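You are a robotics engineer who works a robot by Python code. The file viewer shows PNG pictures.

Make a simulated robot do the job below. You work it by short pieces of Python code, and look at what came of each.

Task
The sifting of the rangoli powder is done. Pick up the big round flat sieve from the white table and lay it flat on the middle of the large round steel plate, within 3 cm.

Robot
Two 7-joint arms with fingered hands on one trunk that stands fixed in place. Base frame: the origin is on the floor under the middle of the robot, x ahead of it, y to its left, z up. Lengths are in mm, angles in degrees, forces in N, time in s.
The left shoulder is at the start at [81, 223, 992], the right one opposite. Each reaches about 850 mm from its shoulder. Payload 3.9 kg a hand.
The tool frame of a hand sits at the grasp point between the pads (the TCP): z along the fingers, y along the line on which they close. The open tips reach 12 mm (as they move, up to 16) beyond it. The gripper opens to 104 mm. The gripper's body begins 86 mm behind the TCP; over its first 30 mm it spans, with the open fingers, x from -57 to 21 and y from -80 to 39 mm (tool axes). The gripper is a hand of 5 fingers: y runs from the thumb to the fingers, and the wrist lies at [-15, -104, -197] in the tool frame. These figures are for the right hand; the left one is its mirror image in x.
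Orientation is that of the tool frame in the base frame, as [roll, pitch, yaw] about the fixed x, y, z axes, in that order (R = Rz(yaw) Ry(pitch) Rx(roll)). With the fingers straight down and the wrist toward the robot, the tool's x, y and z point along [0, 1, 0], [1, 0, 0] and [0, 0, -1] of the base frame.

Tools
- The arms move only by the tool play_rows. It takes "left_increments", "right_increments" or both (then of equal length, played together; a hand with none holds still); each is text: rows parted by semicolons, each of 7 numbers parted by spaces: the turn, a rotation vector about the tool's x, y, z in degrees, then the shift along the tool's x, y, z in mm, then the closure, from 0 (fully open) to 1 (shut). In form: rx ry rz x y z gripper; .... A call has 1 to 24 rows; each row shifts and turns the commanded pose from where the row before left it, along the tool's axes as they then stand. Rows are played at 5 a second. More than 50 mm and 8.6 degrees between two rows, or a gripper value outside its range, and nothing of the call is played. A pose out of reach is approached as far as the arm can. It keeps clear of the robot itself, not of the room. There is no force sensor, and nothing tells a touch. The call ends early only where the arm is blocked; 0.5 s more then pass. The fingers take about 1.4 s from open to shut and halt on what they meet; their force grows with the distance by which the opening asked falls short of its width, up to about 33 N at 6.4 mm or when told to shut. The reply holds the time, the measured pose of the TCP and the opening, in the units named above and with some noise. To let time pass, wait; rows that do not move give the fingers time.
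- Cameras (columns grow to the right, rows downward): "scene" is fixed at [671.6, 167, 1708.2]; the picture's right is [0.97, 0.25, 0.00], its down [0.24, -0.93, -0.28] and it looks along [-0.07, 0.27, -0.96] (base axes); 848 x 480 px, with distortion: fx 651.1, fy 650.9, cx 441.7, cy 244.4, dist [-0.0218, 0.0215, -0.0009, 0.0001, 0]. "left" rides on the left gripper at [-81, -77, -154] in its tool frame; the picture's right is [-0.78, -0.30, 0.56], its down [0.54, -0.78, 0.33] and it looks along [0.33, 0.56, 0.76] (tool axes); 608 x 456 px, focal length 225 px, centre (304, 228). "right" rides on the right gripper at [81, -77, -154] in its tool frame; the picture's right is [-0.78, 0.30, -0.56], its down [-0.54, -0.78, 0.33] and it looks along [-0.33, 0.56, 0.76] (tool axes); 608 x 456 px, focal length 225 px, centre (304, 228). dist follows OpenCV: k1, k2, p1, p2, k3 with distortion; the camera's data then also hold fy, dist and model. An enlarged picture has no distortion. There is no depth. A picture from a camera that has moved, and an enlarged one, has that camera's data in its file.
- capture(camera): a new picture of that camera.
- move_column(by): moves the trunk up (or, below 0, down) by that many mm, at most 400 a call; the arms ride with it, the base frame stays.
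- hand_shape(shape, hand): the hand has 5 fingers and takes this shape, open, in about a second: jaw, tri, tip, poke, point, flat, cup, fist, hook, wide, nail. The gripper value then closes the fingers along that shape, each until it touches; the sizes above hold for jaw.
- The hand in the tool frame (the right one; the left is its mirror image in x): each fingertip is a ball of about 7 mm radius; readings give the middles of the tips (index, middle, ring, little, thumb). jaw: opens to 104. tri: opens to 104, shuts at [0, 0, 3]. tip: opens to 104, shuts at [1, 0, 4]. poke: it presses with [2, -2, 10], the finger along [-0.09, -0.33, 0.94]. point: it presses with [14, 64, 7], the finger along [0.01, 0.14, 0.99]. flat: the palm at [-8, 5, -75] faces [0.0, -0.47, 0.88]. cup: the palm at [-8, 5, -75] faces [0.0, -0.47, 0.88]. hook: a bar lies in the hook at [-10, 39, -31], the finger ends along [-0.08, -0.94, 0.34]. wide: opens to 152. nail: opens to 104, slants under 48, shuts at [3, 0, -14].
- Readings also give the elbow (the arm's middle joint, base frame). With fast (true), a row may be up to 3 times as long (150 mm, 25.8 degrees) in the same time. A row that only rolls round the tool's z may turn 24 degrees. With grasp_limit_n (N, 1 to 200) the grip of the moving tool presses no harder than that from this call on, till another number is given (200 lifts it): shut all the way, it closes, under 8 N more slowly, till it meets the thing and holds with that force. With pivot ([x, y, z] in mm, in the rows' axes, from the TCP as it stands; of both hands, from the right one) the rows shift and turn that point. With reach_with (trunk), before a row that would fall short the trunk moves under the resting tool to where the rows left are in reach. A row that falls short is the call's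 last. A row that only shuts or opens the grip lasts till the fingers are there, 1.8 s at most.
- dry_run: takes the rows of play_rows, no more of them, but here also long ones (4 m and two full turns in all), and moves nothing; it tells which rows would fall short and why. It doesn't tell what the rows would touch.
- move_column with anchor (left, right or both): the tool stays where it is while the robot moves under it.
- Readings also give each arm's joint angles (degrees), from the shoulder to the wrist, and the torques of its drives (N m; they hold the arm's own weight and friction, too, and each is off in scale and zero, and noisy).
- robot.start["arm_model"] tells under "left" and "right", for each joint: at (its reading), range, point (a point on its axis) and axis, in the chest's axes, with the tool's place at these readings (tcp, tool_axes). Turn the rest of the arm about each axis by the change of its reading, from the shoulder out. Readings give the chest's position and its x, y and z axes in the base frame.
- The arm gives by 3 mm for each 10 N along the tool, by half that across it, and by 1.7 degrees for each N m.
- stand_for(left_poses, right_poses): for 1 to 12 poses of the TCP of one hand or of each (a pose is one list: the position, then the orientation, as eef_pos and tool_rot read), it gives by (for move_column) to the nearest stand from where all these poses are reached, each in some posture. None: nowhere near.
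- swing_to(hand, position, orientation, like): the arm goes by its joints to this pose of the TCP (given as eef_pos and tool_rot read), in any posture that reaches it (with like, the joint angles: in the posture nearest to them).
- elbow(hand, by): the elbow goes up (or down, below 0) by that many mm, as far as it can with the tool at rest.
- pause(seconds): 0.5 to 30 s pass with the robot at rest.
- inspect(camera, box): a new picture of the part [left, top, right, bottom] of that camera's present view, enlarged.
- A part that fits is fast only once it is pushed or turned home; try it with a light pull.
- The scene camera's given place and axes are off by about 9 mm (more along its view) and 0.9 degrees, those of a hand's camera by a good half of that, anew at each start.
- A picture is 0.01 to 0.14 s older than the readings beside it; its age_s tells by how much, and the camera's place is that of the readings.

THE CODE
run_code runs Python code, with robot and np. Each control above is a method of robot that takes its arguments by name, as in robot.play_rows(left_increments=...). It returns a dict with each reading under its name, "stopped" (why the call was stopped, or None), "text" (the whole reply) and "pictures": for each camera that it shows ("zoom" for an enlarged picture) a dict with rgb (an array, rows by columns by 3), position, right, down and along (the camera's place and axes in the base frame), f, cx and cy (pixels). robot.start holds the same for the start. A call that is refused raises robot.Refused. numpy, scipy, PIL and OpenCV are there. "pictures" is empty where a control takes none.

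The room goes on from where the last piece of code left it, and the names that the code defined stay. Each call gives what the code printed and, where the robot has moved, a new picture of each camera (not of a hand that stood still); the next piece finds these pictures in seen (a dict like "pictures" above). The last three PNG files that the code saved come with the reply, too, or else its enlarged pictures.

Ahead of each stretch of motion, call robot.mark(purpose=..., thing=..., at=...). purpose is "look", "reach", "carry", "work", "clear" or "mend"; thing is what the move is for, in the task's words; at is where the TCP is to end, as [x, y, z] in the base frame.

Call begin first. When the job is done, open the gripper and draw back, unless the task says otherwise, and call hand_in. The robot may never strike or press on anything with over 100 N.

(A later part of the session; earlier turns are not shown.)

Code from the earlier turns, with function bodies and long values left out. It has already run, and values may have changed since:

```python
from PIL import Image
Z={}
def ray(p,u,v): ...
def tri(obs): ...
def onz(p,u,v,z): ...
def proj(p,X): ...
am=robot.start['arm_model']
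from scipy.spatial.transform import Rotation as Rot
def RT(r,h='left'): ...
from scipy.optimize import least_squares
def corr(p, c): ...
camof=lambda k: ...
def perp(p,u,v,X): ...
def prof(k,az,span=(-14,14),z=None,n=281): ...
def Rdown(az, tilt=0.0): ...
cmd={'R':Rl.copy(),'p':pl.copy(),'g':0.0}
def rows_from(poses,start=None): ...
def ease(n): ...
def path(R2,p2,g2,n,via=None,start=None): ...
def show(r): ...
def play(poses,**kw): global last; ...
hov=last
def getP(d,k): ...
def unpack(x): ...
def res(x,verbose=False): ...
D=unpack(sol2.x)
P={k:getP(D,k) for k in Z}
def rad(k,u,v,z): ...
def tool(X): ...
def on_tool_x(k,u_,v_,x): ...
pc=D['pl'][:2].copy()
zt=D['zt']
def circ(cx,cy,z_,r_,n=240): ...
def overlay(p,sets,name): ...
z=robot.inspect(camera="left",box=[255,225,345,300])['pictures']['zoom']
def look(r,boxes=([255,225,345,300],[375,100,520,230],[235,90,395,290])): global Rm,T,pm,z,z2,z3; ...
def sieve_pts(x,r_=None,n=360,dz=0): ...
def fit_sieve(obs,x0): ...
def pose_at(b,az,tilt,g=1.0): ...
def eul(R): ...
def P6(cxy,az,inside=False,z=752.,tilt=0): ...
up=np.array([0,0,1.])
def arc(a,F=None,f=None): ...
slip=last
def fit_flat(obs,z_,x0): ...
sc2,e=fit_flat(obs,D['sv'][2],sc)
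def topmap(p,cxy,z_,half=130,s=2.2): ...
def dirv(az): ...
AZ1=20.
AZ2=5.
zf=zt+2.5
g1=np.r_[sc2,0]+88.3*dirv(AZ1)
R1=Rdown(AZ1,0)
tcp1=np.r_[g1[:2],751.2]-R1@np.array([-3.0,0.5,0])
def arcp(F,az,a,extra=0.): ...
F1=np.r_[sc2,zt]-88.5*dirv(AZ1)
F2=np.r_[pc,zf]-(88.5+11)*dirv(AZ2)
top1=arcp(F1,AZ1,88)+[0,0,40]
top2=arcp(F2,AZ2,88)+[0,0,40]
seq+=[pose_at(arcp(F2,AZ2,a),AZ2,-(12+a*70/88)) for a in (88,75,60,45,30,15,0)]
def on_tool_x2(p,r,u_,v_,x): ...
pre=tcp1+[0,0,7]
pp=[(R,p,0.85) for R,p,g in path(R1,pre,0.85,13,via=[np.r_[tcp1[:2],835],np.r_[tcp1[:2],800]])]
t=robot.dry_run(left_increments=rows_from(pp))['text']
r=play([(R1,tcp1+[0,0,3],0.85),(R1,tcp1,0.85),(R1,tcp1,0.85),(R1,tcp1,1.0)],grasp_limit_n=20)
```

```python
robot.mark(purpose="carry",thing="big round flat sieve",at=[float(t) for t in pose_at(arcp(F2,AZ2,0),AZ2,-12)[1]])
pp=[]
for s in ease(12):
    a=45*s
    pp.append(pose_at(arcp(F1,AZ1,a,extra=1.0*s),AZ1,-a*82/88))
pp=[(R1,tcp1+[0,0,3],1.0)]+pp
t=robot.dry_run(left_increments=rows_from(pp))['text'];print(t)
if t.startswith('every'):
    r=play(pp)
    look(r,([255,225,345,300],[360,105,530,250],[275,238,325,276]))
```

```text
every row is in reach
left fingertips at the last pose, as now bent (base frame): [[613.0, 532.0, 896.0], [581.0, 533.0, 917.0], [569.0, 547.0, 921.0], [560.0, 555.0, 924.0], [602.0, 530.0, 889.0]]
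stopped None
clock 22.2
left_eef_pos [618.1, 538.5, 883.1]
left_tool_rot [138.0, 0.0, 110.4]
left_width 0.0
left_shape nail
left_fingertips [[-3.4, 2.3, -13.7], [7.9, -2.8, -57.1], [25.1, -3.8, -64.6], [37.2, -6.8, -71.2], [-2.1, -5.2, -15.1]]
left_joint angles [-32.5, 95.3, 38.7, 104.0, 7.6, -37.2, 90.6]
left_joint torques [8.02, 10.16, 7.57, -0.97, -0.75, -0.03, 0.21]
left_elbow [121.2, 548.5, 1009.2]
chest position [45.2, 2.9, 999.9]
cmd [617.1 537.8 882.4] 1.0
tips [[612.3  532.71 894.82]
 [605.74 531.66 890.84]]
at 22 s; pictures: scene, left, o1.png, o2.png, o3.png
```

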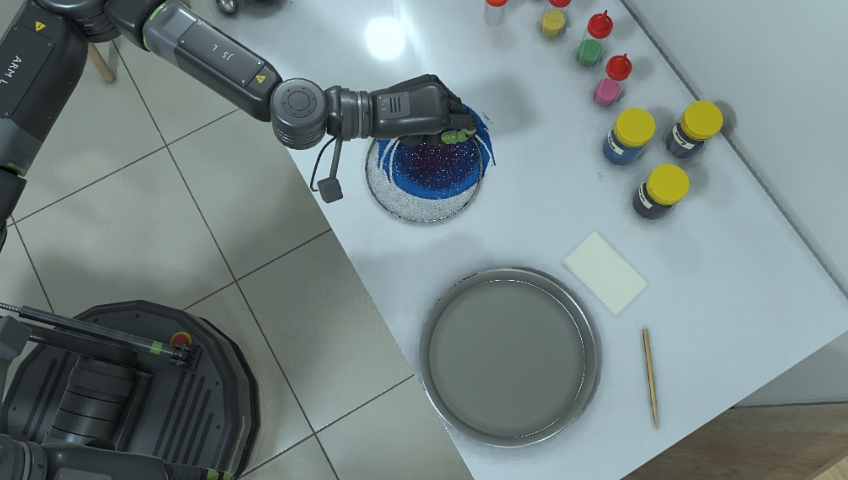

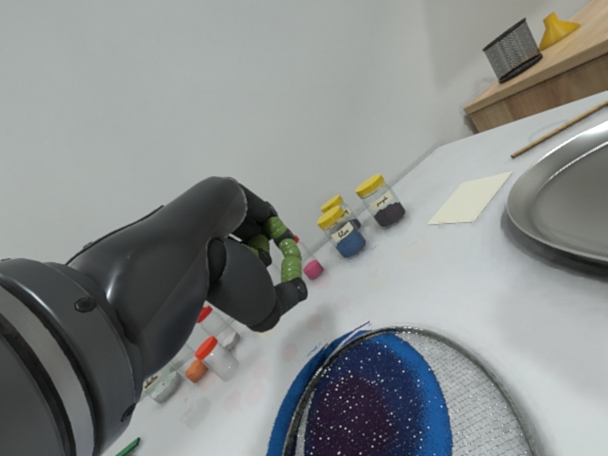

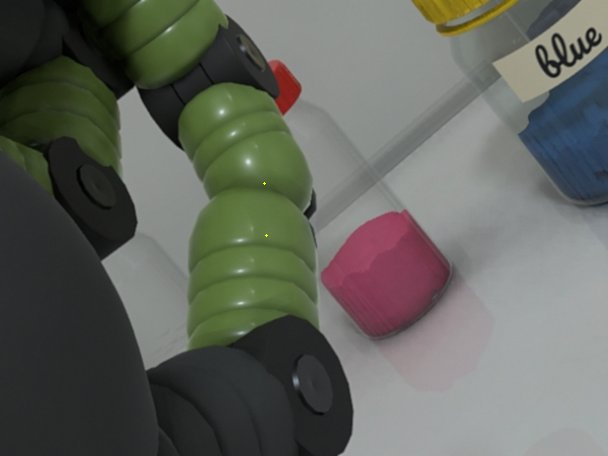

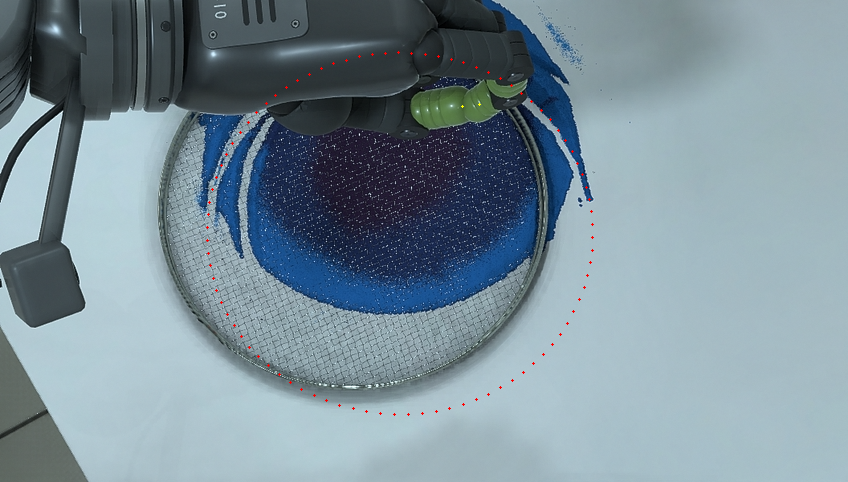

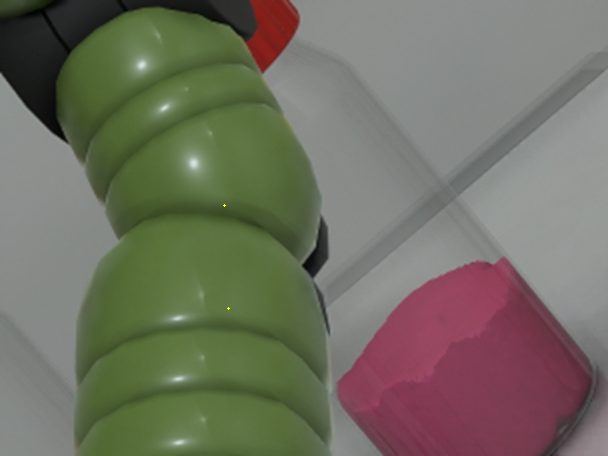

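```python
slip2=last
s1=robot.inspect(camera="scene",box=[345,85,515,240])['pictures']['zoom']
l1=robot.inspect(camera="left",box=[255,300,555,456])['pictures']['zoom']
r1=robot.inspect(camera="right",box=[0,20,130,190])['pictures']['zoom']
```

```text
at 22 s; pictures: 117_zoom.png, 118_zoom.png, 119_zoom.png
```

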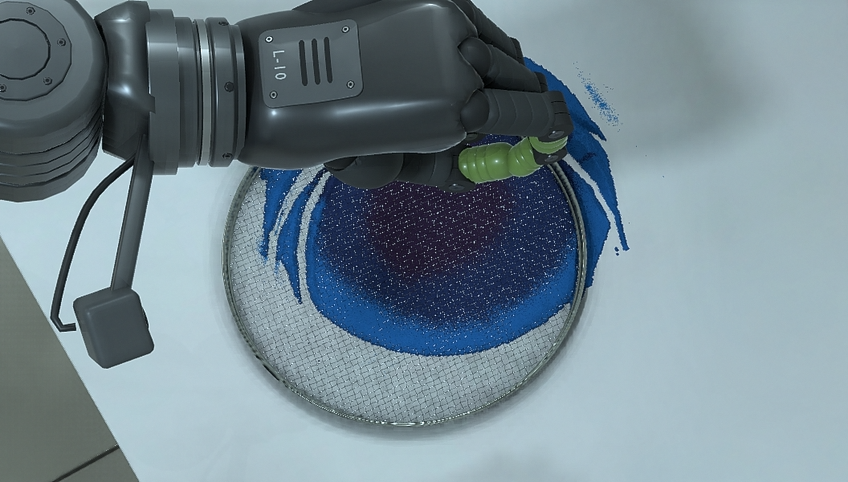

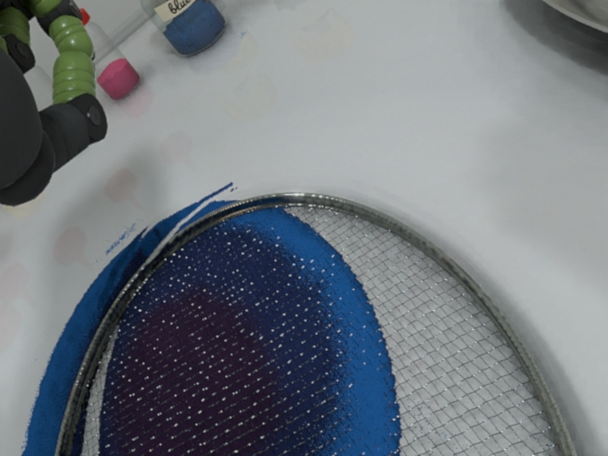

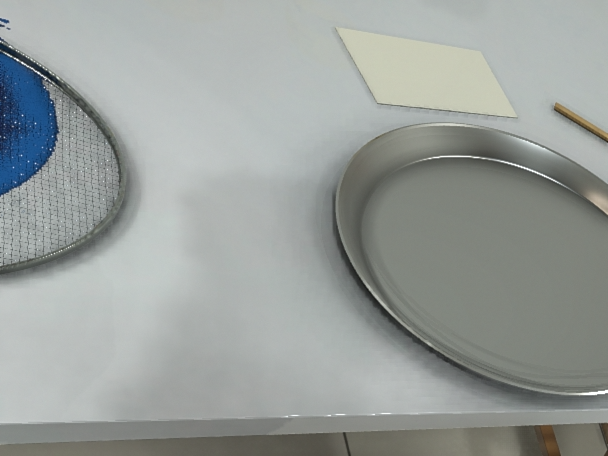

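```python
A,B,C=corr(l1,D['cam']['l']),corr(s1,D['cam']['s']),corr(r1,D['cam']['r'])
obs=[(B,224,260),(B,400,424),(B,584,260),(B,300,393),(B,520,382),(B,245,183),(B,562,177),(A,300,195),(A,60,440),(A,140,277),(A,450,260),(A,565,440),(C,126,175),(C,3,266)]
sc3,e=fit_flat(obs,D['sv'][2],sc2);print(sc3,e,'to edge',(sc3.sum())/np.sqrt(2)-D['edge'][1],D['edge'])
S0=corr(robot.start['pictures']['scene'],D['cam']['s'])
m1=topmap(B,sc3,zt+1,half=150,s=2);m2=topmap(A,sc3,zt+1,half=150,s=2)
Image.fromarray(np.concatenate([m1,m2],1)).save('map.png')
pw=np.array([onz(P['s_sieve'],a,b,zt)[:2] for a,b in [(170,170),(380,367),(582,180),(520,308),(230,314),(230,50),(520,45)]])
s=least_squares(lambda x:np.linalg.norm(pw-x[:2],axis=1)-x[2],[570,560,85]);pow_c=s.x;print('powder',pow_c)
```

```text
[557.74 528.65] [ 0.34  0.09 -0.17 -0.06 -0.8  -0.92 -0.81  1.43  2.37  0.12  0.04 -1.59
  1.04  1.56] to edge 168.40250886730269 [  0.79 599.79]
powder [564.87 565.43  85.69]
at 22 s; pictures: map.png
```

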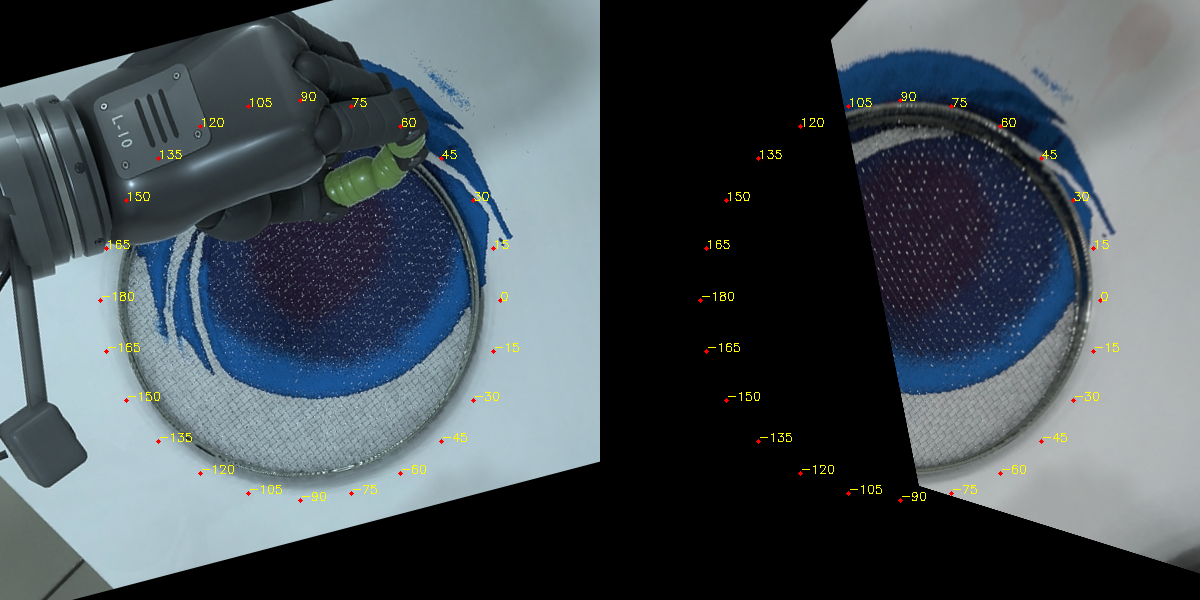

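```python
AZ3=-20.   # hand y / axis from pinch to low point
g3=np.r_[sc3,0]-88.3*dirv(AZ3)
R3=Rdown(AZ3,-5)
pin=np.array([-3.0,0.5,-14.8])
tcp3=np.r_[g3[:2],zt+7.0]-R3@pin
F3=np.r_[sc3,zt]+88.5*dirv(AZ3)
nn=lambda p:(p[0]+p[1])/np.sqrt(2)-D['edge'][1]
ss=lambda p:(p[1]-p[0])/np.sqrt(2)
ns2=lambda n,s:np.array([(n+D['edge'][1]-s)/np.sqrt(2),(n+D['edge'][1]+s)/np.sqrt(2)])
def swing(n=22,AZE=42.,pull=None):
    # trailer model: low point moves only along the axis
    out=[];F=F3.copy();tt=np.linspace(0,1,401);prev=0
    sm=lambda x:np.clip(x,0,1)**2*(3-2*np.clip(x,0,1))
    for t in tt:
        az=AZ3+(AZE-AZ3)*sm((t-0.08)/0.70)
        d=-6*sm(t/0.35)+pull*sm((t-0.55)/0.45)
        F=F-dirv(az)*(d-prev);prev=d
        al=10*sm(t/0.25)-9.0*sm((t-0.72)/0.28)
        out.append((F.copy(),az,al,t))
    return out
tr=swing(pull=66)
for F,az,al,t in tr[::40]:
    cen=F-dirv(az)*88.5*np.cos(np.radians(al))
    print(round(t,2),'az',round(az),'al',round(al,1),'low n,s',round(nn(F)),round(ss(F)),'low-powder',round(np.linalg.norm(F[:2]-pow_c[:2])-pow_c[2]),'cen n,s',round(nn(cen)),round(ss(cen)),'plate gap',round(np.linalg.norm(cen[:2]-pc)-213.5))
Fe,aze,_,_=tr[-1];ce=Fe-dirv(aze)*88.5
seq=[(R3,tcp3+[0,0,40],.85),(R3,tcp3,.85)]+[pose_at(arcp(F,az+180,al),az,-5-al*0.8) for F,az,al,t in tr[80::80]]
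tb=lambda cxy,az,tilt,z_,d=77:(Rdown(az,tilt),np.r_[np.array(cxy)[:2]-d*dirv(az)[:2],z_],0.8)
seq+=[tb(ce,40,-50,790,150),tb(ce,40,-85,760,130),tb(ce,40,-85,760),tb(ce,40,-80,840),tb(pc,25,-75,860),tb(pc,25,-68,815),tb(pc,25,-45,795),tb(pc,25,-20,775),tb(pc,25,-20,880,120)]
print(robot.dry_run(left_increments=rows_from(seq))['text'])
```

```text
0.0 az -20 al 0.0 low n,s 206 -101 low-powder 16 cen n,s 168 -21 plate gap 99
0.1 az -20 al 3.5 low n,s 206 -102 low-powder 17 cen n,s 169 -22 plate gap 98
0.2 az -15 al 9.0 low n,s 207 -104 low-powder 19 cen n,s 164 -28 plate gap 91
0.3 az -5 al 10.0 low n,s 209 -106 low-powder 21 cen n,s 153 -38 plate gap 79
0.4 az 7 al 10.0 low n,s 209 -106 low-powder 21 cen n,s 140 -52 plate gap 65
0.5 az 20 al 10.0 low n,s 209 -106 low-powder 21 cen n,s 130 -69 plate gap 47
0.6 az 32 al 10.0 low n,s 207 -105 low-powder 20 cen n,s 122 -86 plate gap 31
0.7 az 40 al 10.0 low n,s 192 -103 low-powder 18 cen n,s 105 -95 plate gap 22
0.8 az 42 al 8.2 low n,s 171 -102 low-powder 21 cen n,s 83 -97 plate gap 23
0.9 az 42 al 3.6 low n,s 151 -101 low-powder 26 cen n,s 63 -96 plate gap 29
1.0 az 42 al 1.0 low n,s 143 -100 low-powder 30 cen n,s 55 -96 plate gap 31
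left hand would fall short: row 8, 9, 10, 11, 12, 13, 14 (row 8: joint 4 at its end (1 is at the shoulder); short by 39.0 mm and 25.0 degrees; another posture of the arm reaches the last pose; with reach_with the robot looks for a place from which the rows are in reach)
left fingertips at the last pose, as now bent (base frame): [[638.0, 225.0, 893.0], [616.0, 227.0, 933.0], [605.0, 241.0, 939.0], [597.0, 250.0, 944.0], [630.0, 223.0, 893.0]]
at 22 s; pictures: scene
```

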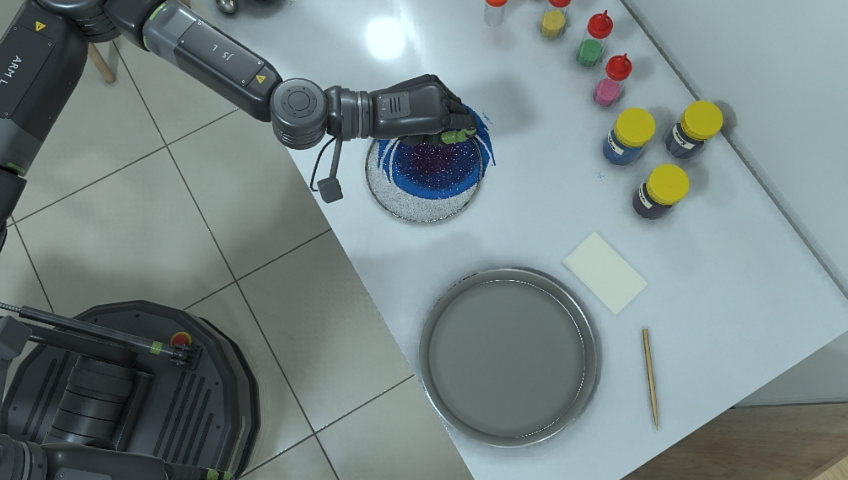

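```python
tr=swing(pull=71);Fe,aze,_,_=tr[-1];ce=Fe-dirv(aze)*88.5;print(ce,nn(ce))
pre_seq=[(R3,tcp3+[0,0,40],.85),(R3,tcp3,.85)]+[pose_at(arcp(F,az+180,al),az,-5-al*0.8) for F,az,al,t in tr[130::135]]
for yaw in (30,20,10):
  for tl in (-85,-70):
    seq=pre_seq+[tb(ce,yaw,-45,800,115),tb(ce,yaw,tl,760,115),tb(ce,yaw,tl,760),tb(ce,yaw,tl,840),tb(pc,15,-70,860),tb(pc,15,-68,815),tb(pc,15,-45,795),tb(pc,15,-20,775),tb(pc,15,-20,880,120)]
    t=robot.dry_run(left_increments=rows_from(seq))['text'];print(yaw,tl,len(pre_seq),t.split('left fingertips')[0])
```

```text
[526.78 391.8  759.34] 49.74230953174367
30 -85 5 left hand would fall short: row 6, 7, 8, 9, 10 (row 6: joint 4 at its end (1 is at the shoulder); short by 32.0 mm and 24.0 degrees; another posture of the arm reaches the last pose; with reach_with the robot looks for a place from which the rows are in reach)

30 -70 5 left hand would fall short: row 6, 7, 8, 9, 10 (row 6: joint 4 at its end (1 is at the shoulder); short by 32.0 mm and 24.0 degrees; another posture of the arm reaches the last pose; with reach_with the robot looks for a place from which the rows are in reach)

20 -85 5 left hand would fall short: row 6, 7, 8, 9, 10 (row 6: joint 4 at its end (1 is at the shoulder); short by 41.0 mm and 30.0 degrees; another posture of the arm reaches the last pose; with reach_with the robot looks for a place from which the rows are in reach)

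20 -70 5 left hand would fall short: row 6, 7, 8, 9, 10 (row 6: joint 4 at its end (1 is at the shoulder); short by 41.0 mm and 30.0 degrees; another posture of the arm reaches the last pose; with reach_with the robot looks for a place from which the rows are in reach)

10 -85 5 left hand would fall short: row 6, 7, 8, 9, 10 (row 6: joint 4 at its end (1 is at the shoulder); short by 49.0 mm and 34.0 degrees; another posture of the arm reaches the last pose; with reach_with the robot looks for a place from which the rows are in reach)

10 -70 5 left hand would fall short: row 6, 7, 8, 9, 10 (row 6: joint 4 at its end (1 is at the shoulder); short by 49.0 mm and 34.0 degrees; another posture of the arm reaches the last pose; with reach_with the robot looks for a place from which the rows are in reach)
at 22 s; pictures: scene
```

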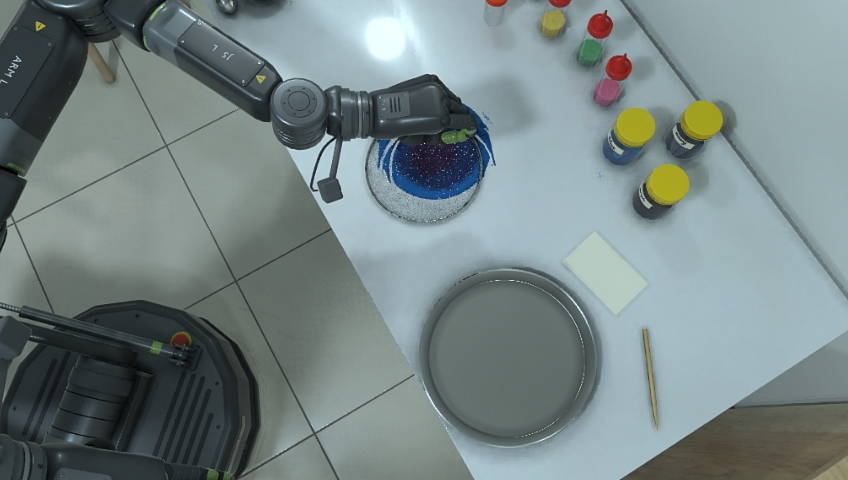

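```python
M=am['left'];q0=np.array(M['at']);PT=np.array(M['point']);AX=np.array(M['axis']);AX/=np.linalg.norm(AX,axis=1)[:,None];RNG=np.array(M['range'])
TA=np.array(M['tool_axes']).T;U,_,Vt=np.linalg.svd(TA);TA=U@Vt
CR=np.array(last['chest axes']).T;CP=np.array(last['chest position'])
def fk(q,dz=0,CRr=None,CPp=None):
    R=np.eye(3);t=np.zeros(3);pts=[]
    for i in range(7):
        pts.append(R@PT[i]+t)
        Ri=Rot.from_rotvec(AX[i]*np.radians(q[i]-q0[i])).as_matrix()
        t=t+R@(PT[i]-Ri@PT[i]);R=R@Ri
    C=CR if CRr is None else CRr;o=(CP if CPp is None else CPp)+[0,0,dz]
    return C@R@TA,C@(R@np.array(M['tcp'])+t)+o,[C@p+o for p in pts]
qn=np.array(last['left_joint angles']);Rf,pf,pts=fk(qn);print(pf,last['left_eef_pos'],pts[3],pts[5])
def ik(R,p,qi,dz=0,w=0.02):
    def f(q):
        Rf,pf,_=fk(q,dz);mid=RNG.mean(1);half=(RNG[:,1]-RNG[:,0])/2
        return np.r_[pf-p,3*Rot.from_matrix(R.T@Rf).as_rotvec(degrees=True),w*(q-qi),0.6*((q-mid)/half)**6]
    s=least_squares(f,np.clip(qi,RNG[:,0]+.1,RNG[:,1]-.1),bounds=(RNG[:,0],RNG[:,1]));return s.x,np.linalg.norm(s.fun[:6])
for dz in (0,80,150):
  for yaw in (40,20):
    seq=pre_seq+[tb(ce,yaw,-30,785,110),tb(ce,yaw,-55,775,115),tb(ce,yaw,-80,760,115),tb(ce,yaw,-80,760),tb(ce,yaw,-80,840),tb(pc,20,-70,860),tb(pc,20,-68,815),tb(pc,20,-45,795),tb(pc,20,-20,775)]
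    q=qn.copy();print('dz',dz,'yaw',yaw)
    for R,p,g in seq[1:]:
        q,e=ik(R,p,q,dz);pts=fk(q,dz)[2];print('  ',q.round(0),round(e,1),'elbow',pts[3].round(0),'wrist',pts[5].round(0))
```

```text
[617.05 536.62 884.77] [618.1, 538.5, 883.1] [ 124.14  548.67 1008.19] [415.1  478.01 961.05]
dz 0 yaw 40
   [  4.  70.  25.  86.  92. -66. -35.] 0.0 elbow [ 81. 535. 886.] wrist [368. 617. 939.]
   [ -1.  58.  37. 110.  68. -66.  -3.] 0.0 elbow [ 54. 509. 830.] wrist [329. 529. 956.]
   [  32.   37.   -0.  129.    6. -107.   43.] 0.0 elbow [182. 419. 746.] wrist [373. 312. 956.]
   [  40.   52.  -24.  135.   21. -115.   75.] 0.1 elbow [189. 476. 810.] wrist [357. 263. 945.]
   [  31.   43.  -32.  144.  -22. -115.   65.] 8.1 elbow [169. 439. 759.] wrist [298. 205. 902.]
   [  19.   46.  -47.  139.  -60. -103.   77.] 0.0 elbow [116. 450. 755.] wrist [259. 187. 803.]
   [  17.   45.  -54.  120.  -90. -101.   93.] 0.0 elbow [103. 442. 746.] wrist [266. 193. 691.]
   [ 18.  46. -49. 116. -85. -96.  96.] 0.0 elbow [108. 448. 752.] wrist [295. 217. 691.]
   [ 20.  49. -44. 130. -80. -94.  84.] 0.0 elbow [117. 462. 768.] wrist [295. 217. 771.]
   [ 48.  35. -45. 106. -54. -64.  82.] 0.0 elbow [248. 399. 768.] wrist [462. 192. 829.]
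   [ 45.  34. -46. 102. -57. -64.  87.] 0.0 elbow [238. 395. 758.] wrist [461. 192. 792.]
   [ 52.  35. -44. 107. -23. -72.  68.] 0.0 elbow [261. 400. 779.] wrist [469. 195. 861.]
   [ 60.  32. -38. 100.   6. -84.  53.] 0.0 elbow [298. 386. 804.] wrist [514. 211. 925.]
dz 0 yaw 20
   [  4.  70.  25.  86.  92. -66. -35.] 0.0 elbow [ 81. 535. 886.] wrist [368. 617. 939.]
   [ -1.  58.  37. 110.  68. -66.  -3.] 0.0 elbow [ 54. 509. 830.] wrist [329. 529. 956.]
   [  32.   37.   -0.  129.    6. -107.   43.] 0.0 elbow [182. 419. 746.] wrist [373. 312. 956.]
   [  40.   52.  -24.  135.   21. -115.   75.] 0.1 elbow [189. 476. 810.] wrist [357. 263. 945.]
   [-11.  55.  17. 144.  10. -66.  57.] 34.4 elbow [ 21. 495. 817.] wrist [266. 337. 899.]
   [-22.  18.  11. 144. -42. -32.  59.] 0.0 elbow [-86. 327. 729.] wrist [205. 291. 803.]
   [-12. -18.  27. 123. -26.  28.  27.] 0.0 elbow [-43. 133. 701.] wrist [214. 294. 691.]
   [ -6. -13.  27. 119. -24.  24.  25.] 0.0 elbow [-14. 157. 684.] wrist [250. 307. 691.]
   [ -6.  -7.  23. 133. -23.   6.  27.] 0.0 elbow [-16. 194. 679.] wrist [250. 307. 771.]
   [ 32. -18.   9. 106. -43. -13.  18.] 0.0 elbow [196. 127. 698.] wrist [462. 192. 829.]
   [ 30. -20.  13. 102. -48.  -7.  23.] 0.0 elbow [183. 115. 698.] wrist [461. 192. 792.]
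   [ 36. -13.   5. 107. -30. -45.  11.] 0.0 elbow [216. 154. 699.] wrist [469. 195. 861.]
   [ 49. -10.   7. 100. -24. -76.   6.] 0.0 elbow [281. 168. 735.] wrist [514. 211. 925.]
dz 80 yaw 40
   [  8.  61.  20.  82.  86. -64. -42.] 0.1 elbow [ 84. 512. 914.] wrist [368. 617. 939.]
   [  1.  47.  32. 107.  61. -62. -12.] 0.0 elbow [ 48. 472. 858.] wrist [329. 529. 956.]
   [ 21.  19.   7. 125.  -8. -92.  31.] 0.0 elbow [138. 333. 766.] wrist [373. 312. 956.]
   [  19.   12.    2.  130.  -16. -101.   35.] 0.0 elbow [125. 291. 752.] wrist [357. 263. 945.]
   [  3.  14. -10. 138. -41. -81.  48.] 0.0 elbow [ 40. 302. 755.] wrist [288. 211. 904.]
   [ -4.  23. -23. 126. -77. -72.  81.] 0.0 elbow [  1. 344. 776.] wrist [259. 187. 803.]
   [   1.   27.  -33.  103. -105.  -84.  108.] 0.0 elbow [ 29. 360. 777.] wrist [266. 193. 691.]
   [   4.   28.  -30.  100. -102.  -81.  110.] 0.0 elbow [ 47. 368. 778.] wrist [295. 217. 691.]
   [  3.  31. -27. 116. -96. -77.  96.] 0.0 elbow [ 44. 385. 788.] wrist [295. 217. 771.]
   [ 34.  23. -31.  96. -73. -50.  89.] 0.0 elbow [201. 341. 788.] wrist [462. 192. 829.]
   [ 33.  22. -33.  91. -77. -51.  96.] 0.0 elbow [195. 337. 784.] wrist [461. 192. 792.]
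   [ 39.  26. -34.  99. -36. -59.  69.] 0.0 elbow [220. 358. 805.] wrist [469. 195. 861.]
   [ 48.  25. -31.  95.  -5. -74.  50.] 0.0 elbow [264. 354. 830.] wrist [514. 211. 925.]
dz 80 yaw 20
   [  8.  61.  20.  82.  86. -64. -42.] 0.1 elbow [ 84. 512. 914.] wrist [368. 617. 939.]
   [  1.  47.  32. 107.  61. -62. -12.] 0.0 elbow [ 48. 472. 858.] wrist [329. 529. 956.]
   [ 21.  19.   7. 125.  -8. -92.  31.] 0.0 elbow [138. 333. 766.] wrist [373. 312. 956.]
   [  19.   12.    2.  130.  -16. -101.   35.] 0.0 elbow [125. 291. 752.] wrist [357. 263. 945.]
   [-12.  21.  12. 142.  -7. -57.  33.] 0.0 elbow [-37. 344. 790.] wrist [241. 304. 904.]
   [-19.  -6.  18. 130. -20.  -5.  25.] 0.0 elbow [-82. 196. 788.] wrist [205. 291. 803.]
   [-12. -13.  25. 107. -11.  40.  12.] 0.0 elbow [-44. 158. 775.] wrist [214. 294. 691.]
   [ -6. -10.  24. 103.  -9.  37.  10.] 0.0 elbow [-15. 177. 761.] wrist [250. 307. 691.]
   [ -8.  -8.  23. 119.  -8.  22.  11.] 0.0 elbow [-27. 183. 764.] wrist [250. 307. 771.]
   [ 29. -23.  18.  96. -19.   4.  -8.] 0.0 elbow [176. 101. 781.] wrist [462. 192. 829.]
   [ 28. -22.  19.  91. -15.   9. -11.] 0.0 elbow [171. 105. 778.] wrist [461. 192. 792.]
   [ 32. -23.  17.  99. -27. -26.   0.] 0.0 elbow [190. 103. 785.] wrist [469. 195. 861.]
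   [ 42. -16.  15.  95. -26. -61.   3.] 0.0 elbow [247. 136. 801.] wrist [514. 211. 925.]
dz 150 yaw 40
   [-56. 103.  22.  74.   4.  24.  83.] 0.0 elbow [ 162.  542. 1149.] wrist [368. 617. 939.]
   [-59.  86.  40. 101.  44.  -9.  42.] 0.1 elbow [  78.  551. 1123.] wrist [329. 529. 956.]
   [-66. 118.  39. 119.  18. -72. 127.] 0.0 elbow [ 249.  506. 1153.] wrist [373. 312. 956.]
   [-66. 130.  33. 122.  28. -75. 140.] 0.0 elbow [ 300.  468. 1161.] wrist [357. 263. 945.]
   [-66. 147.  20. 130.  19. -99. 164.] 16.9 elbow [ 360.  396. 1168.] wrist [294. 227. 925.]
   [ -66.  147.   15.  131.   10. -106.  165.] 80.5 elbow [ 359.  398. 1167.] wrist [279. 244. 918.]
   [ -66.  147.   10.  130.    1. -112.  163.] 145.0 elbow [ 358.  399. 1167.] wrist [273. 266. 908.]
   [ -66.  147.    9.  125.    1. -110.  163.] 134.3 elbow [ 358.  399. 1167.] wrist [294. 278. 896.]
   [ -66.  147.   12.  124.   -0. -115.  160.] 99.1 elbow [ 359.  399. 1167.] wrist [303. 269. 899.]
   [-66. 147.  29. 103. -16. -86. 146.] 64.5 elbow [ 361.  394. 1169.] wrist [443. 246. 918.]
   [-66. 147.  27. 102. -15. -79. 148.] 84.7 elbow [ 361.  395. 1169.] wrist [442. 259. 911.]
   [-66. 147.  31.  99.  -2. -66. 144.] 52.9 elbow [ 362.  393. 1170.] wrist [464. 246. 926.]
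   [-66. 147.  37.  92.  20. -48. 130.] 29.1 elbow [ 362.  392. 1171.] wrist [506. 244. 949.]
dz 150 yaw 20
   [-56. 103.  22.  74.   4.  24.  83.] 0.0 elbow [ 162.  542. 1149.] wrist [368. 617. 939.]
   [-59.  86.  40. 101.  44.  -9.  42.] 0.1 elbow [  78.  551. 1123.] wrist [329. 529. 956.]
   [-66. 118.  39. 119.  18. -72. 127.] 0.0 elbow [ 249.  506. 1153.] wrist [373. 312. 956.]
   [-66. 130.  33. 122.  28. -75. 140.] 0.0 elbow [ 300.  468. 1161.] wrist [357. 263. 945.]
   [-66. 142.   2. 132. -13. -98. 164.] 0.4 elbow [ 341.  425. 1163.] wrist [241. 304. 904.]
   [ -66.  132.    0.  130.  -31. -101.  157.] 63.9 elbow [ 302.  467. 1157.] wrist [225. 335. 895.]
   [-66. 116.  -0. 124. -58. -96. 148.] 125.5 elbow [ 227.  518. 1144.] wrist [205. 383. 874.]
   [ -66.  128.    0.  121.  -43. -101.  155.] 120.0 elbow [ 286.  481. 1154.] wrist [246. 373. 874.]
   [ -66.  130.    1.  125.  -44. -115.  152.] 75.4 elbow [ 292.  475. 1155.] wrist [242. 353. 883.]
   [-66. 147.  29. 103. -16. -86. 146.] 64.5 elbow [ 361.  394. 1169.] wrist [443. 246. 918.]
   [-66. 147.  27. 102. -15. -79. 148.] 84.7 elbow [ 361.  395. 1169.] wrist [442. 259. 911.]
   [-66. 147.  31.  99.  -2. -66. 144.] 52.9 elbow [ 362.  393. 1170.] wrist [464. 246. 926.]
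   [-66. 147.  37.  92.  20. -48. 130.] 29.1 elbow [ 362.  392. 1171.] wrist [506. 244. 949.]
at 22 s; pictures: none, as the robot has not moved
```

```python
yaw=40
seq=pre_seq+[tb(ce,yaw,-30,785,110),tb(ce,yaw,-55,775,115),tb(ce,yaw,-80,760,115),tb(ce,yaw,-80,760),tb(pc,20,-68,815),tb(pc,20,-20,775)]
print(robot.stand_for(left_poses=[[*map(float,p),*eul(R)] for R,p,g in seq])['text'])
for dz in (100,130):
    q=np.array([8,61,20,82,86,-64,-42.]);print(dz)
    for R,p,g in seq:
        q,e=ik(R,p,q,dz);pts=fk(q,dz)[2];print('  ',q.round(0),round(e,1),'elbow',pts[3].round(0),'wrist',pts[5].round(0))
hov3=tcp3+[0,0,75]
for seed in ([8,61,20,82,86,-64,-42.],[0,50,20,90,60,-50,-20.]):
    qh,e=ik(R3,hov3,np.array(seed),100);print(qh.round(0),e)
    for s in np.linspace(0,1,6):
        Rf,pf,pts=fk(qn+(qh-qn)*s,100);print('   ',pf.round(0),pts[3].round(0))
```

```text
by: 100.0
100
   [  8.  62.  21.  83.  86. -65. -40.] 0.0 elbow [ 84. 517. 943.] wrist [368. 617. 979.]
   [  9.  59.  18.  80.  85. -62. -44.] 0.0 elbow [ 85. 508. 926.] wrist [368. 617. 939.]
   [  1.  45.  31. 105.  60. -60. -14.] 0.0 elbow [ 46. 464. 870.] wrist [329. 529. 956.]
   [ 19.  15.   9. 124. -10. -87.  29.] 0.0 elbow [128. 312. 778.] wrist [373. 312. 956.]
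   [ 16.   8.   4. 128. -18. -95.  33.] 0.0 elbow [112. 270. 767.] wrist [357. 263. 945.]
   [  0.  10.  -8. 135. -43. -74.  47.] 0.0 elbow [ 23. 277. 772.] wrist [288. 211. 904.]
   [ -6.  19. -21. 122. -81. -68.  85.] 0.0 elbow [-10. 325. 792.] wrist [259. 187. 803.]
   [   0.   23.  -31.   99. -108.  -82.  112.] 0.0 elbow [ 24. 345. 791.] wrist [266. 193. 691.]
   [   4.   25.  -28.   96. -106.  -80.  114.] 0.0 elbow [ 43. 352. 791.] wrist [295. 217. 691.]
   [ 31.  20. -31.  88. -83. -49. 100.] 0.0 elbow [189. 326. 797.] wrist [461. 192. 792.]
   [ 46.  24. -30.  93.  -7. -71.  50.] 0.0 elbow [256. 348. 841.] wrist [514. 211. 925.]
130
   [  9.  60.  19.  81.  86. -63. -43.] 0.0 elbow [ 85. 510. 960.] wrist [368. 617. 979.]
   [ 10.  56.  16.  77.  85. -60. -47.] 0.0 elbow [ 88. 500. 943.] wrist [368. 617. 939.]
   [  1.  43.  29. 103.  59. -57. -17.] 0.0 elbow [ 44. 452. 888.] wrist [329. 529. 956.]
   [ 17.   9.  12. 121. -13. -80.  25.] 0.0 elbow [116. 278. 799.] wrist [373. 312. 956.]
   [ 14.   2.   7. 125. -21. -87.  30.] 0.0 elbow [ 97. 237. 793.] wrist [357. 263. 945.]
   [ -3.   2.  -4. 131. -45. -64.  47.] 0.0 elbow [  4. 236. 802.] wrist [288. 211. 904.]
   [ -8.  14. -18. 117. -86. -62.  90.] 0.0 elbow [-22. 299. 819.] wrist [259. 187. 803.]
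   [  -0.   19.  -28.   92. -113.  -81.  118.] 0.0 elbow [ 21. 322. 814.] wrist [266. 193. 691.]
   [   4.   21.  -26.   89. -110.  -79.  120.] 0.0 elbow [ 42. 331. 813.] wrist [295. 217. 691.]
   [ 30.  16. -28.  82. -91. -46. 107.] 0.0 elbow [182. 307. 819.] wrist [461. 192. 792.]
   [ 44.  23. -30.  90.  -9. -67.  52.] 0.0 elbow [248. 343. 863.] wrist [514. 211. 925.]
[  8.  65.  24.  85.  87. -68. -37.] 0.0015125628789358079
    [617. 537. 985.] [ 124.  549. 1108.]
    [573. 614. 962.] [  99.  551. 1086.]
    [525. 652. 921.] [  82.  550. 1057.]
    [489. 649. 877.] [  74.  545. 1025.]
    [473. 615. 841.] [ 74. 536. 991.]
    [477. 561. 827.] [ 85. 524. 957.]
[ 11.  62.  25.  85.  84. -71. -37.] 0.01016277144120292
    [617. 537. 985.] [ 124.  549. 1108.]
    [571. 620. 967.] [  97.  551. 1084.]
    [521. 660. 926.] [  80.  550. 1052.]
    [485. 657. 880.] [  72.  543. 1016.]
    [470. 619. 842.] [ 76. 532. 979.]
    [477. 561. 827.] [ 90. 517. 943.]
at 22 s; pictures: scene
```

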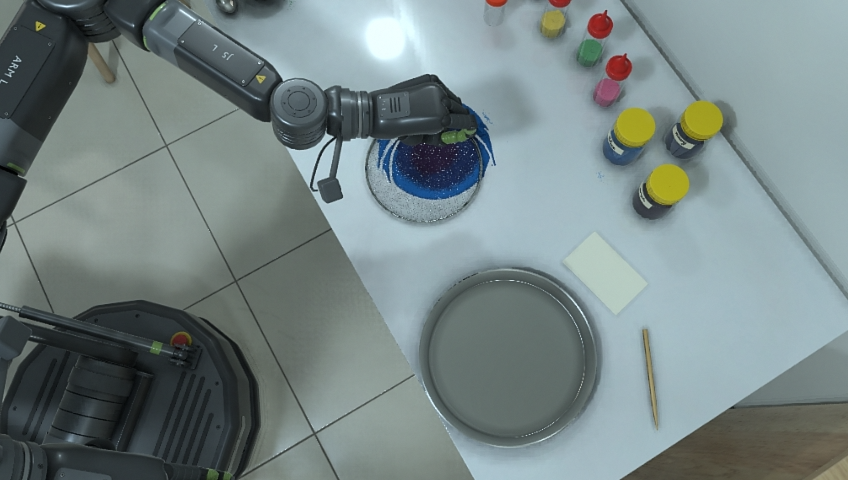

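```python
robot.mark(purpose="mend",thing="big round flat sieve",at=[float(t) for t in tcp3])
r=robot.move_column(by=100,anchor="left");show(r);print(r['chest axes'],r['right_eef_pos']);last=r
CR=np.array(r['chest axes']).T;CP=np.array(r['chest position']);qn=np.array(r['left_joint angles'])
cmd['R'],cmd['p']=RT(r)
seq=pre_seq+[tb(ce,yaw,-30,785,110),tb(ce,yaw,-55,775,115),tb(ce,yaw,-80,760,115),tb(ce,yaw,-80,760),tb(ce,yaw,-80,840),tb(pc,20,-70,860),tb(pc,20,-68,815),tb(pc,20,-45,795),tb(pc,20,-20,775)]
print(robot.dry_run(left_increments=rows_from(seq))['text'])
```

```text
stopped None
clock 24.5
left_eef_pos [617.1, 539.1, 882.6]
left_tool_rot [138.1, 0.1, 110.2]
left_width 0.0
left_shape nail
left_fingertips [[-3.4, 2.3, -13.7], [7.9, -2.8, -57.1], [25.1, -3.8, -64.6], [37.2, -6.8, -71.2], [-2.1, -5.2, -15.1]]
left_joint angles [-65.8, 111.0, 38.0, 89.6, -19.3, -39.8, 131.8]
left_joint torques [11.96, 4.6, 5.74, -1.51, -0.4, -0.82, 0.15]
left_elbow [167.2, 520.4, 1129.1]
chest position [0.5, 2.6, 1107.7]
[[0.9947, -0.0003, -0.1029], [0.0, 1.0, -0.0023], [0.1029, 0.0022, 0.9947]] [432.7, 57.5, 1137.8]
left hand would fall short: row 6, 7, 8, 9, 10, 11, 12, 13, 14 (row 6: joint 1, 2 at its end (1 is at the shoulder); short by 10.0 mm and 8.0 degrees; another posture of the arm reaches the last pose; with reach_with the robot looks for a place from which the rows are in reach)
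left fingertips at the last pose, as now bent (base frame): [[673.0, 249.0, 787.0], [650.0, 253.0, 827.0], [641.0, 268.0, 833.0], [633.0, 278.0, 838.0], [664.0, 248.0, 787.0]]
at 24 s; pictures: scene, right
```

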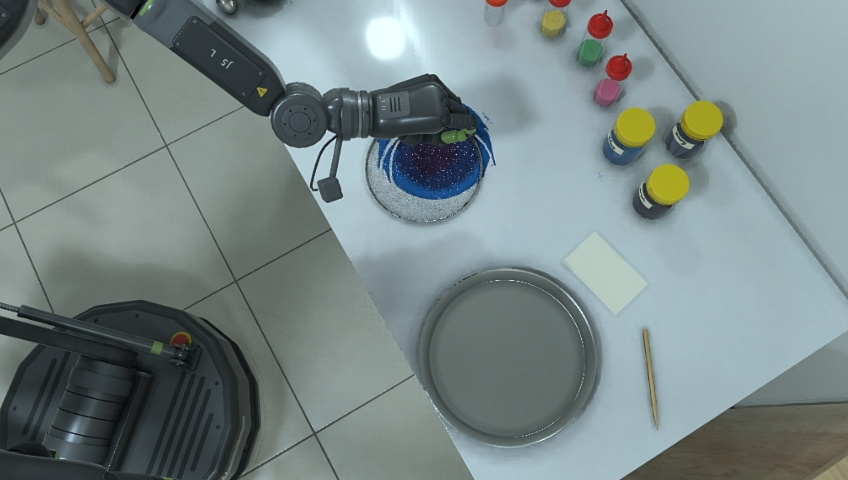

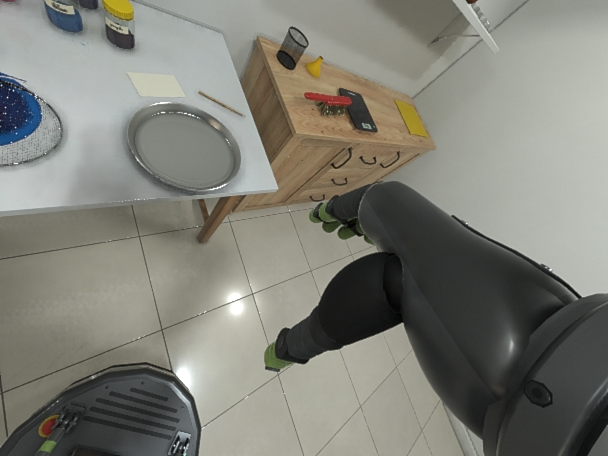

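```python
print(fk(qn)[1])
hov3=tcp3+[0,0,80]
for seed in ([8,61,20,82,86,-64,-42.],[-10,60,30,75,70,-50,-20.],[-20,60,45,75,50,-45,-10.]):
    qh,e=ik(R3,hov3,np.array(seed));print(qh.round(0),round(e,2))
    for s in np.linspace(0,1,7):
        Rf,pf,pts=fk(qn+(qh-qn)*s);print('   tcp',pf.round(0),'wrist',pts[5].round(0),'elbow',pts[3].round(0))
    q=qh.copy()
    for R,p,g in seq[1:]:
        q,e=ik(R,p,q);print('      ',q.round(0),round(e,1),fk(q)[2][3].round(0))
```

```text
[614.88 537.74 884.21]
[ 18.  62.   9.  76.  83. -69. -39.] 0.01
   tcp [615. 538. 884.] wrist [413. 479. 961.] elbow [ 166.  525. 1130.]
   tcp [562. 665. 936.] wrist [ 395.  537. 1011.] elbow [ 118.  540. 1135.]
   tcp [485. 743. 939.] wrist [ 368.  582. 1041.] elbow [  76.  549. 1118.]
   tcp [423. 763. 903.] wrist [ 343.  615. 1049.] elbow [  49.  551. 1085.]
   tcp [401. 729. 853.] wrist [ 331.  632. 1042.] elbow [  40.  546. 1042.]
   tcp [423. 657. 822.] wrist [ 339.  632. 1028.] elbow [ 54. 534. 998.]
   tcp [477. 561. 832.] wrist [ 368.  617. 1019.] elbow [ 88. 515. 962.]
       [ 16.  56.   7.  70.  81. -63. -47.] 0.0 [ 90. 496. 929.]
       [  3.  45.  22.  97.  57. -59. -15.] 0.0 [ 45. 460. 876.]
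       [ 16.  15.   6. 114. -12. -83.  30.] 0.0 [115. 308. 797.]
       [ 13.   8.   2. 118. -19. -92.  34.] 0.0 [100. 269. 785.]
       [ -1.  10.  -8. 126. -42. -73.  49.] 0.0 [ 19. 275. 781.]
       [ -7.  18. -21. 114. -78. -66.  85.] 0.0 [-14. 318. 794.]
       [  -1.   22.  -32.   90. -106.  -82.  113.] 0.0 [ 21. 336. 796.]
       [   3.   23.  -30.   87. -104.  -79.  116.] 0.0 [ 41. 342. 798.]
       [  1.  27. -27. 104. -98. -74. 102.] 0.0 [ 31. 362. 807.]
       [ 30.  18. -31.  81. -83. -46. 101.] 0.0 [184. 314. 825.]
       [ 30.  17. -33.  75. -86. -48. 108.] 0.0 [183. 310. 823.]
       [ 34.  22. -35.  84. -41. -52.  75.] 0.0 [201. 335. 841.]
       [ 44.  22. -33.  80.  -6. -64.  52.] 0.0 [242. 334. 871.]
[ 18.  61.  10.  76.  82. -70. -39.] 0.02
   tcp [615. 538. 884.] wrist [413. 479. 961.] elbow [ 166.  525. 1130.]
   tcp [562. 666. 938.] wrist [ 395.  537. 1012.] elbow [ 117.  541. 1134.]
   tcp [484. 746. 942.] wrist [ 367.  583. 1042.] elbow [  75.  549. 1117.]
   tcp [420. 766. 904.] wrist [ 342.  616. 1050.] elbow [  47.  551. 1083.]
   tcp [399. 731. 854.] wrist [ 330.  633. 1042.] elbow [  39.  545. 1039.]
   tcp [422. 658. 822.] wrist [ 338.  633. 1028.] elbow [ 54. 532. 994.]
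   tcp [477. 561. 832.] wrist [ 368.  617. 1019.] elbow [ 90. 512. 957.]
       [ 16.  55.   8.  70.  80. -64. -47.] 0.0 [ 91. 494. 926.]
       [  3.  44.  23.  97.  56. -60. -16.] 0.0 [ 47. 456. 872.]
       [ 16.  14.   7. 114. -12. -83.  29.] 0.0 [116. 304. 795.]
       [ 13.   7.   3. 118. -19. -91.  33.] 0.0 [100. 264. 784.]
       [ -1.   9.  -8. 126. -42. -72.  48.] 0.0 [ 18. 270. 780.]
       [ -7.  17. -21. 114. -79. -66.  85.] 0.0 [-15. 315. 794.]
       [  -1.   22.  -32.   90. -107.  -81.  114.] 0.0 [ 19. 334. 796.]
       [   3.   23.  -30.   87. -104.  -79.  116.] 0.0 [ 40. 341. 798.]
       [  1.  26. -26. 104. -99. -73. 102.] 0.0 [ 30. 360. 806.]
       [ 30.  18. -30.  81. -83. -46. 100.] 0.0 [184. 313. 824.]
       [ 30.  17. -32.  75. -87. -47. 108.] 0.0 [183. 309. 822.]
       [ 34.  22. -35.  84. -41. -52.  74.] 0.0 [200. 334. 841.]
       [ 44.  21. -33.  80.  -6. -64.  52.] 0.0 [241. 333. 870.]
[ 20.  57.  15.  76.  76. -75. -40.] 0.02
   tcp [615. 538. 884.] wrist [413. 479. 961.] elbow [ 166.  525. 1130.]
   tcp [560. 672. 947.] wrist [ 393.  540. 1016.] elbow [ 114.  541. 1133.]
   tcp [477. 756. 953.] wrist [ 363.  587. 1047.] elbow [  70.  550. 1112.]
   tcp [410. 777. 912.] wrist [ 336.  620. 1054.] elbow [  42.  550. 1073.]
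   tcp [389. 740. 857.] wrist [ 324.  637. 1044.] elbow [  37.  542. 1024.]
   tcp [417. 663. 822.] wrist [ 334.  636. 1028.] elbow [ 57. 525. 976.]
   tcp [477. 561. 832.] wrist [ 368.  617. 1019.] elbow [ 99. 501. 940.]
       [ 17.  51.  13.  70.  75. -68. -48.] 0.0 [ 98. 482. 911.]
       [  6.  40.  26.  97.  54. -64. -19.] 0.0 [ 57. 439. 857.]
       [ 17.  10.  10. 114. -14. -82.  25.] 0.0 [120. 284. 792.]
       [ 14.   3.   6. 118. -22. -90.  30.] 0.0 [102. 244. 783.]
       [ -2.   5.  -5. 126. -43. -69.  44.] 0.0 [ 15. 248. 778.]
       [ -8.  15. -18. 114. -80. -63.  84.] 0.0 [-21. 301. 791.]
       [  -2.   20.  -30.   90. -108.  -80.  114.] 0.0 [ 15. 327. 794.]
       [   2.   21.  -28.   87. -106.  -77.  116.] 0.0 [ 36. 334. 795.]
       [  -0.   24.  -24.  104. -100.  -71.  103.] 0.0 [ 25. 351. 802.]
       [ 29.  16. -28.  81. -84. -44. 100.] 0.0 [181. 307. 820.]
       [ 29.  16. -30.  75. -88. -46. 107.] 0.0 [180. 303. 819.]
       [ 34.  21. -33.  84. -42. -51.  73.] 0.0 [198. 329. 838.]
       [ 43.  21. -31.  80.  -7. -64.  50.] 0.0 [240. 329. 868.]
at 24 s; pictures: none, as the robot has not moved
```

```python
r=robot.elbow(hand="left",by=-200);show(r);last=r
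qn=np.array(r['left_joint angles']);cmd['R'],cmd['p']=RT(r)
print(robot.dry_run(left_increments=rows_from(seq))['text'])
```

```text
stopped None
clock 24.9
left_eef_pos [617.1, 539.1, 882.8]
left_tool_rot [138.1, 0.1, 110.2]
left_width 0.0
left_shape nail
left_fingertips [[-3.4, 2.3, -13.7], [7.9, -2.8, -57.1], [25.1, -3.8, -64.6], [37.2, -6.8, -71.2], [-2.1, -5.2, -15.1]]
left_joint angles [-65.8, 111.0, 38.0, 89.6, -19.3, -39.8, 131.7]
left_joint torques [12.18, 4.38, 6.14, -1.52, -0.52, -0.85, 0.19]
left_elbow [167.2, 520.4, 1129.1]
chest position [0.5, 2.6, 1107.7]
left hand would fall short: row 6, 7, 8, 9, 10, 11, 12, 13, 14 (row 6: joint 1, 2 at its end (1 is at the shoulder); short by 10.0 mm and 8.0 degrees; another posture of the arm reaches the last pose; with reach_with the robot looks for a place from which the rows are in reach)
left fingertips at the last pose, as now bent (base frame): [[673.0, 249.0, 787.0], [650.0, 253.0, 827.0], [641.0, 268.0, 833.0], [633.0, 278.0, 838.0], [664.0, 248.0, 786.0]]
at 25 s; pictures: scene
```

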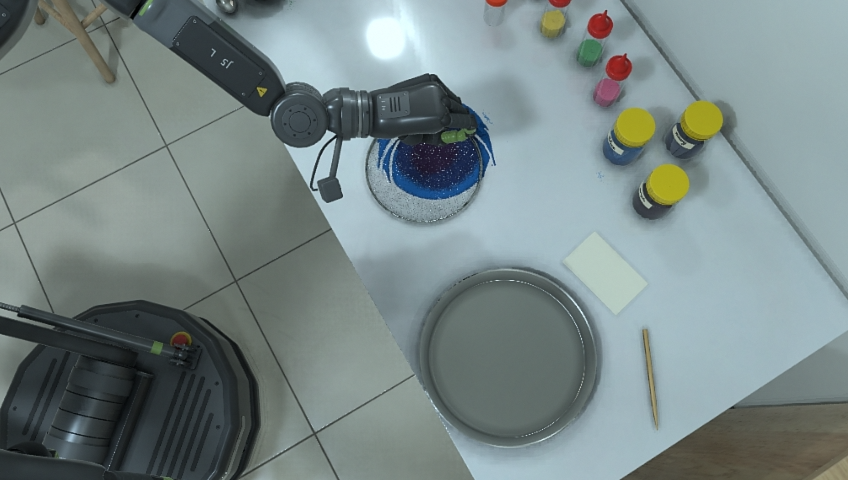

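```python
print(r['text'][:400])
def swivel(R,p,q,zs):
    for zz in zs:
        def f(x):
            Rf,pf,pts=fk(x);return np.r_[pf-p,3*Rot.from_matrix(R.T@Rf).as_rotvec(degrees=True),pts[3][2]-zz,0.001*(x-q)]
        q=least_squares(f,q).x;print('  ',zz,q.round(0),fk(q)[2][3].round(0))
    return q
Rf,pf,_=fk(qn);swivel(Rf,pf,qn,range(1130,880,-25))
print('hover');qh,e=ik(R3,hov3,np.array([18,62,9,76,83,-69,-39.]));swivel(R3,hov3,qh,range(940,1200,25))
```

```text
clock: 24.9
left_eef_pos: [617.1, 539.1, 882.8]
left_tool_rot: [138.1, 0.1, 110.2]
left_width: 0.0
left_shape: nail
left_fingertips: [[-3.4, 2.3, -13.7], [7.9, -2.8, -57.1], [25.1, -3.8, -64.6], [37.2, -6.8, -71.2], [-2.1, -5.2, -15.1]]
left_joint angles: [-65.8, 111.0, 38.0, 89.6, -19.3, -39.8, 131.7]
left_joint torques: [12.18, 4.38, 6.14, -1.52, -0.52, -0.85, 0.19]
left_elbow: [167.2, 520.4, 11
   1130 [-66. 111.  38.  90. -19. -40. 132.] [ 166.  525. 1130.]
   1105 [-78. 107.  55.  90. -18. -38. 123.] [ 152.  531. 1105.]
   1080 [-95. 105.  78.  90. -16. -36. 114.] [ 140.  535. 1080.]
   1055 [-115.  105.  102.   90.  -14.  -35.  105.] [ 130.  535. 1055.]
   1030 [-131.  107.  123.   90.  -11.  -34.   96.] [ 123.  532. 1030.]
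   1005 [-143.  110.  139.   90.   -8.  -33.   86.] [ 117.  526. 1005.]
   980 [-150.  114.  152.   90.   -5.  -32.   76.] [113. 518. 980.]
   955 [-155.  119.  161.   90.   -1.  -32.   66.] [111. 506. 955.]
   930 [-157.  124.  170.   90.    3.  -32.   55.] [112. 492. 930.]
   905 [-158.  130.  177.   90.    7.  -33.   43.] [115. 473. 905.]
hover
   940 [ 20.  57.  15.  76.  76. -75. -40.] [ 99. 501. 940.]
   965 [ 17.  63.   9.  76.  84. -68. -39.] [ 87. 517. 965.]
   990 [ 16.  68.   2.  76.  91. -62. -38.] [ 79. 528. 990.]
   1015 [ 16.  74.  -5.  76.  98. -57. -39.] [  75.  537. 1015.]
   1040 [ 20.  78. -15.  76. 105. -52. -40.] [  75.  543. 1040.]
   1065 [ 32.  83. -34.  76. 112. -47. -42.] [  76.  547. 1065.]
   1090 [ 74.  86. -82.  76. 121. -42. -46.] [  81.  548. 1090.]
   1115 [ 125.   84. -140.   76.  131.  -38.  -51.] [  89.  547. 1115.]
   1140 [ 142.   79. -163.   76.  144.  -34.  -58.] [ 100.  544. 1140.]
   1165 [ 146.   73. -175.   76.  160.  -31.  -68.] [ 115.  537. 1165.]
   1190 [ 146.   67. -184.   76.  180.  -30.  -82.] [ 135.  525. 1190.]
at 25 s; pictures: none, as the robot has not moved
```

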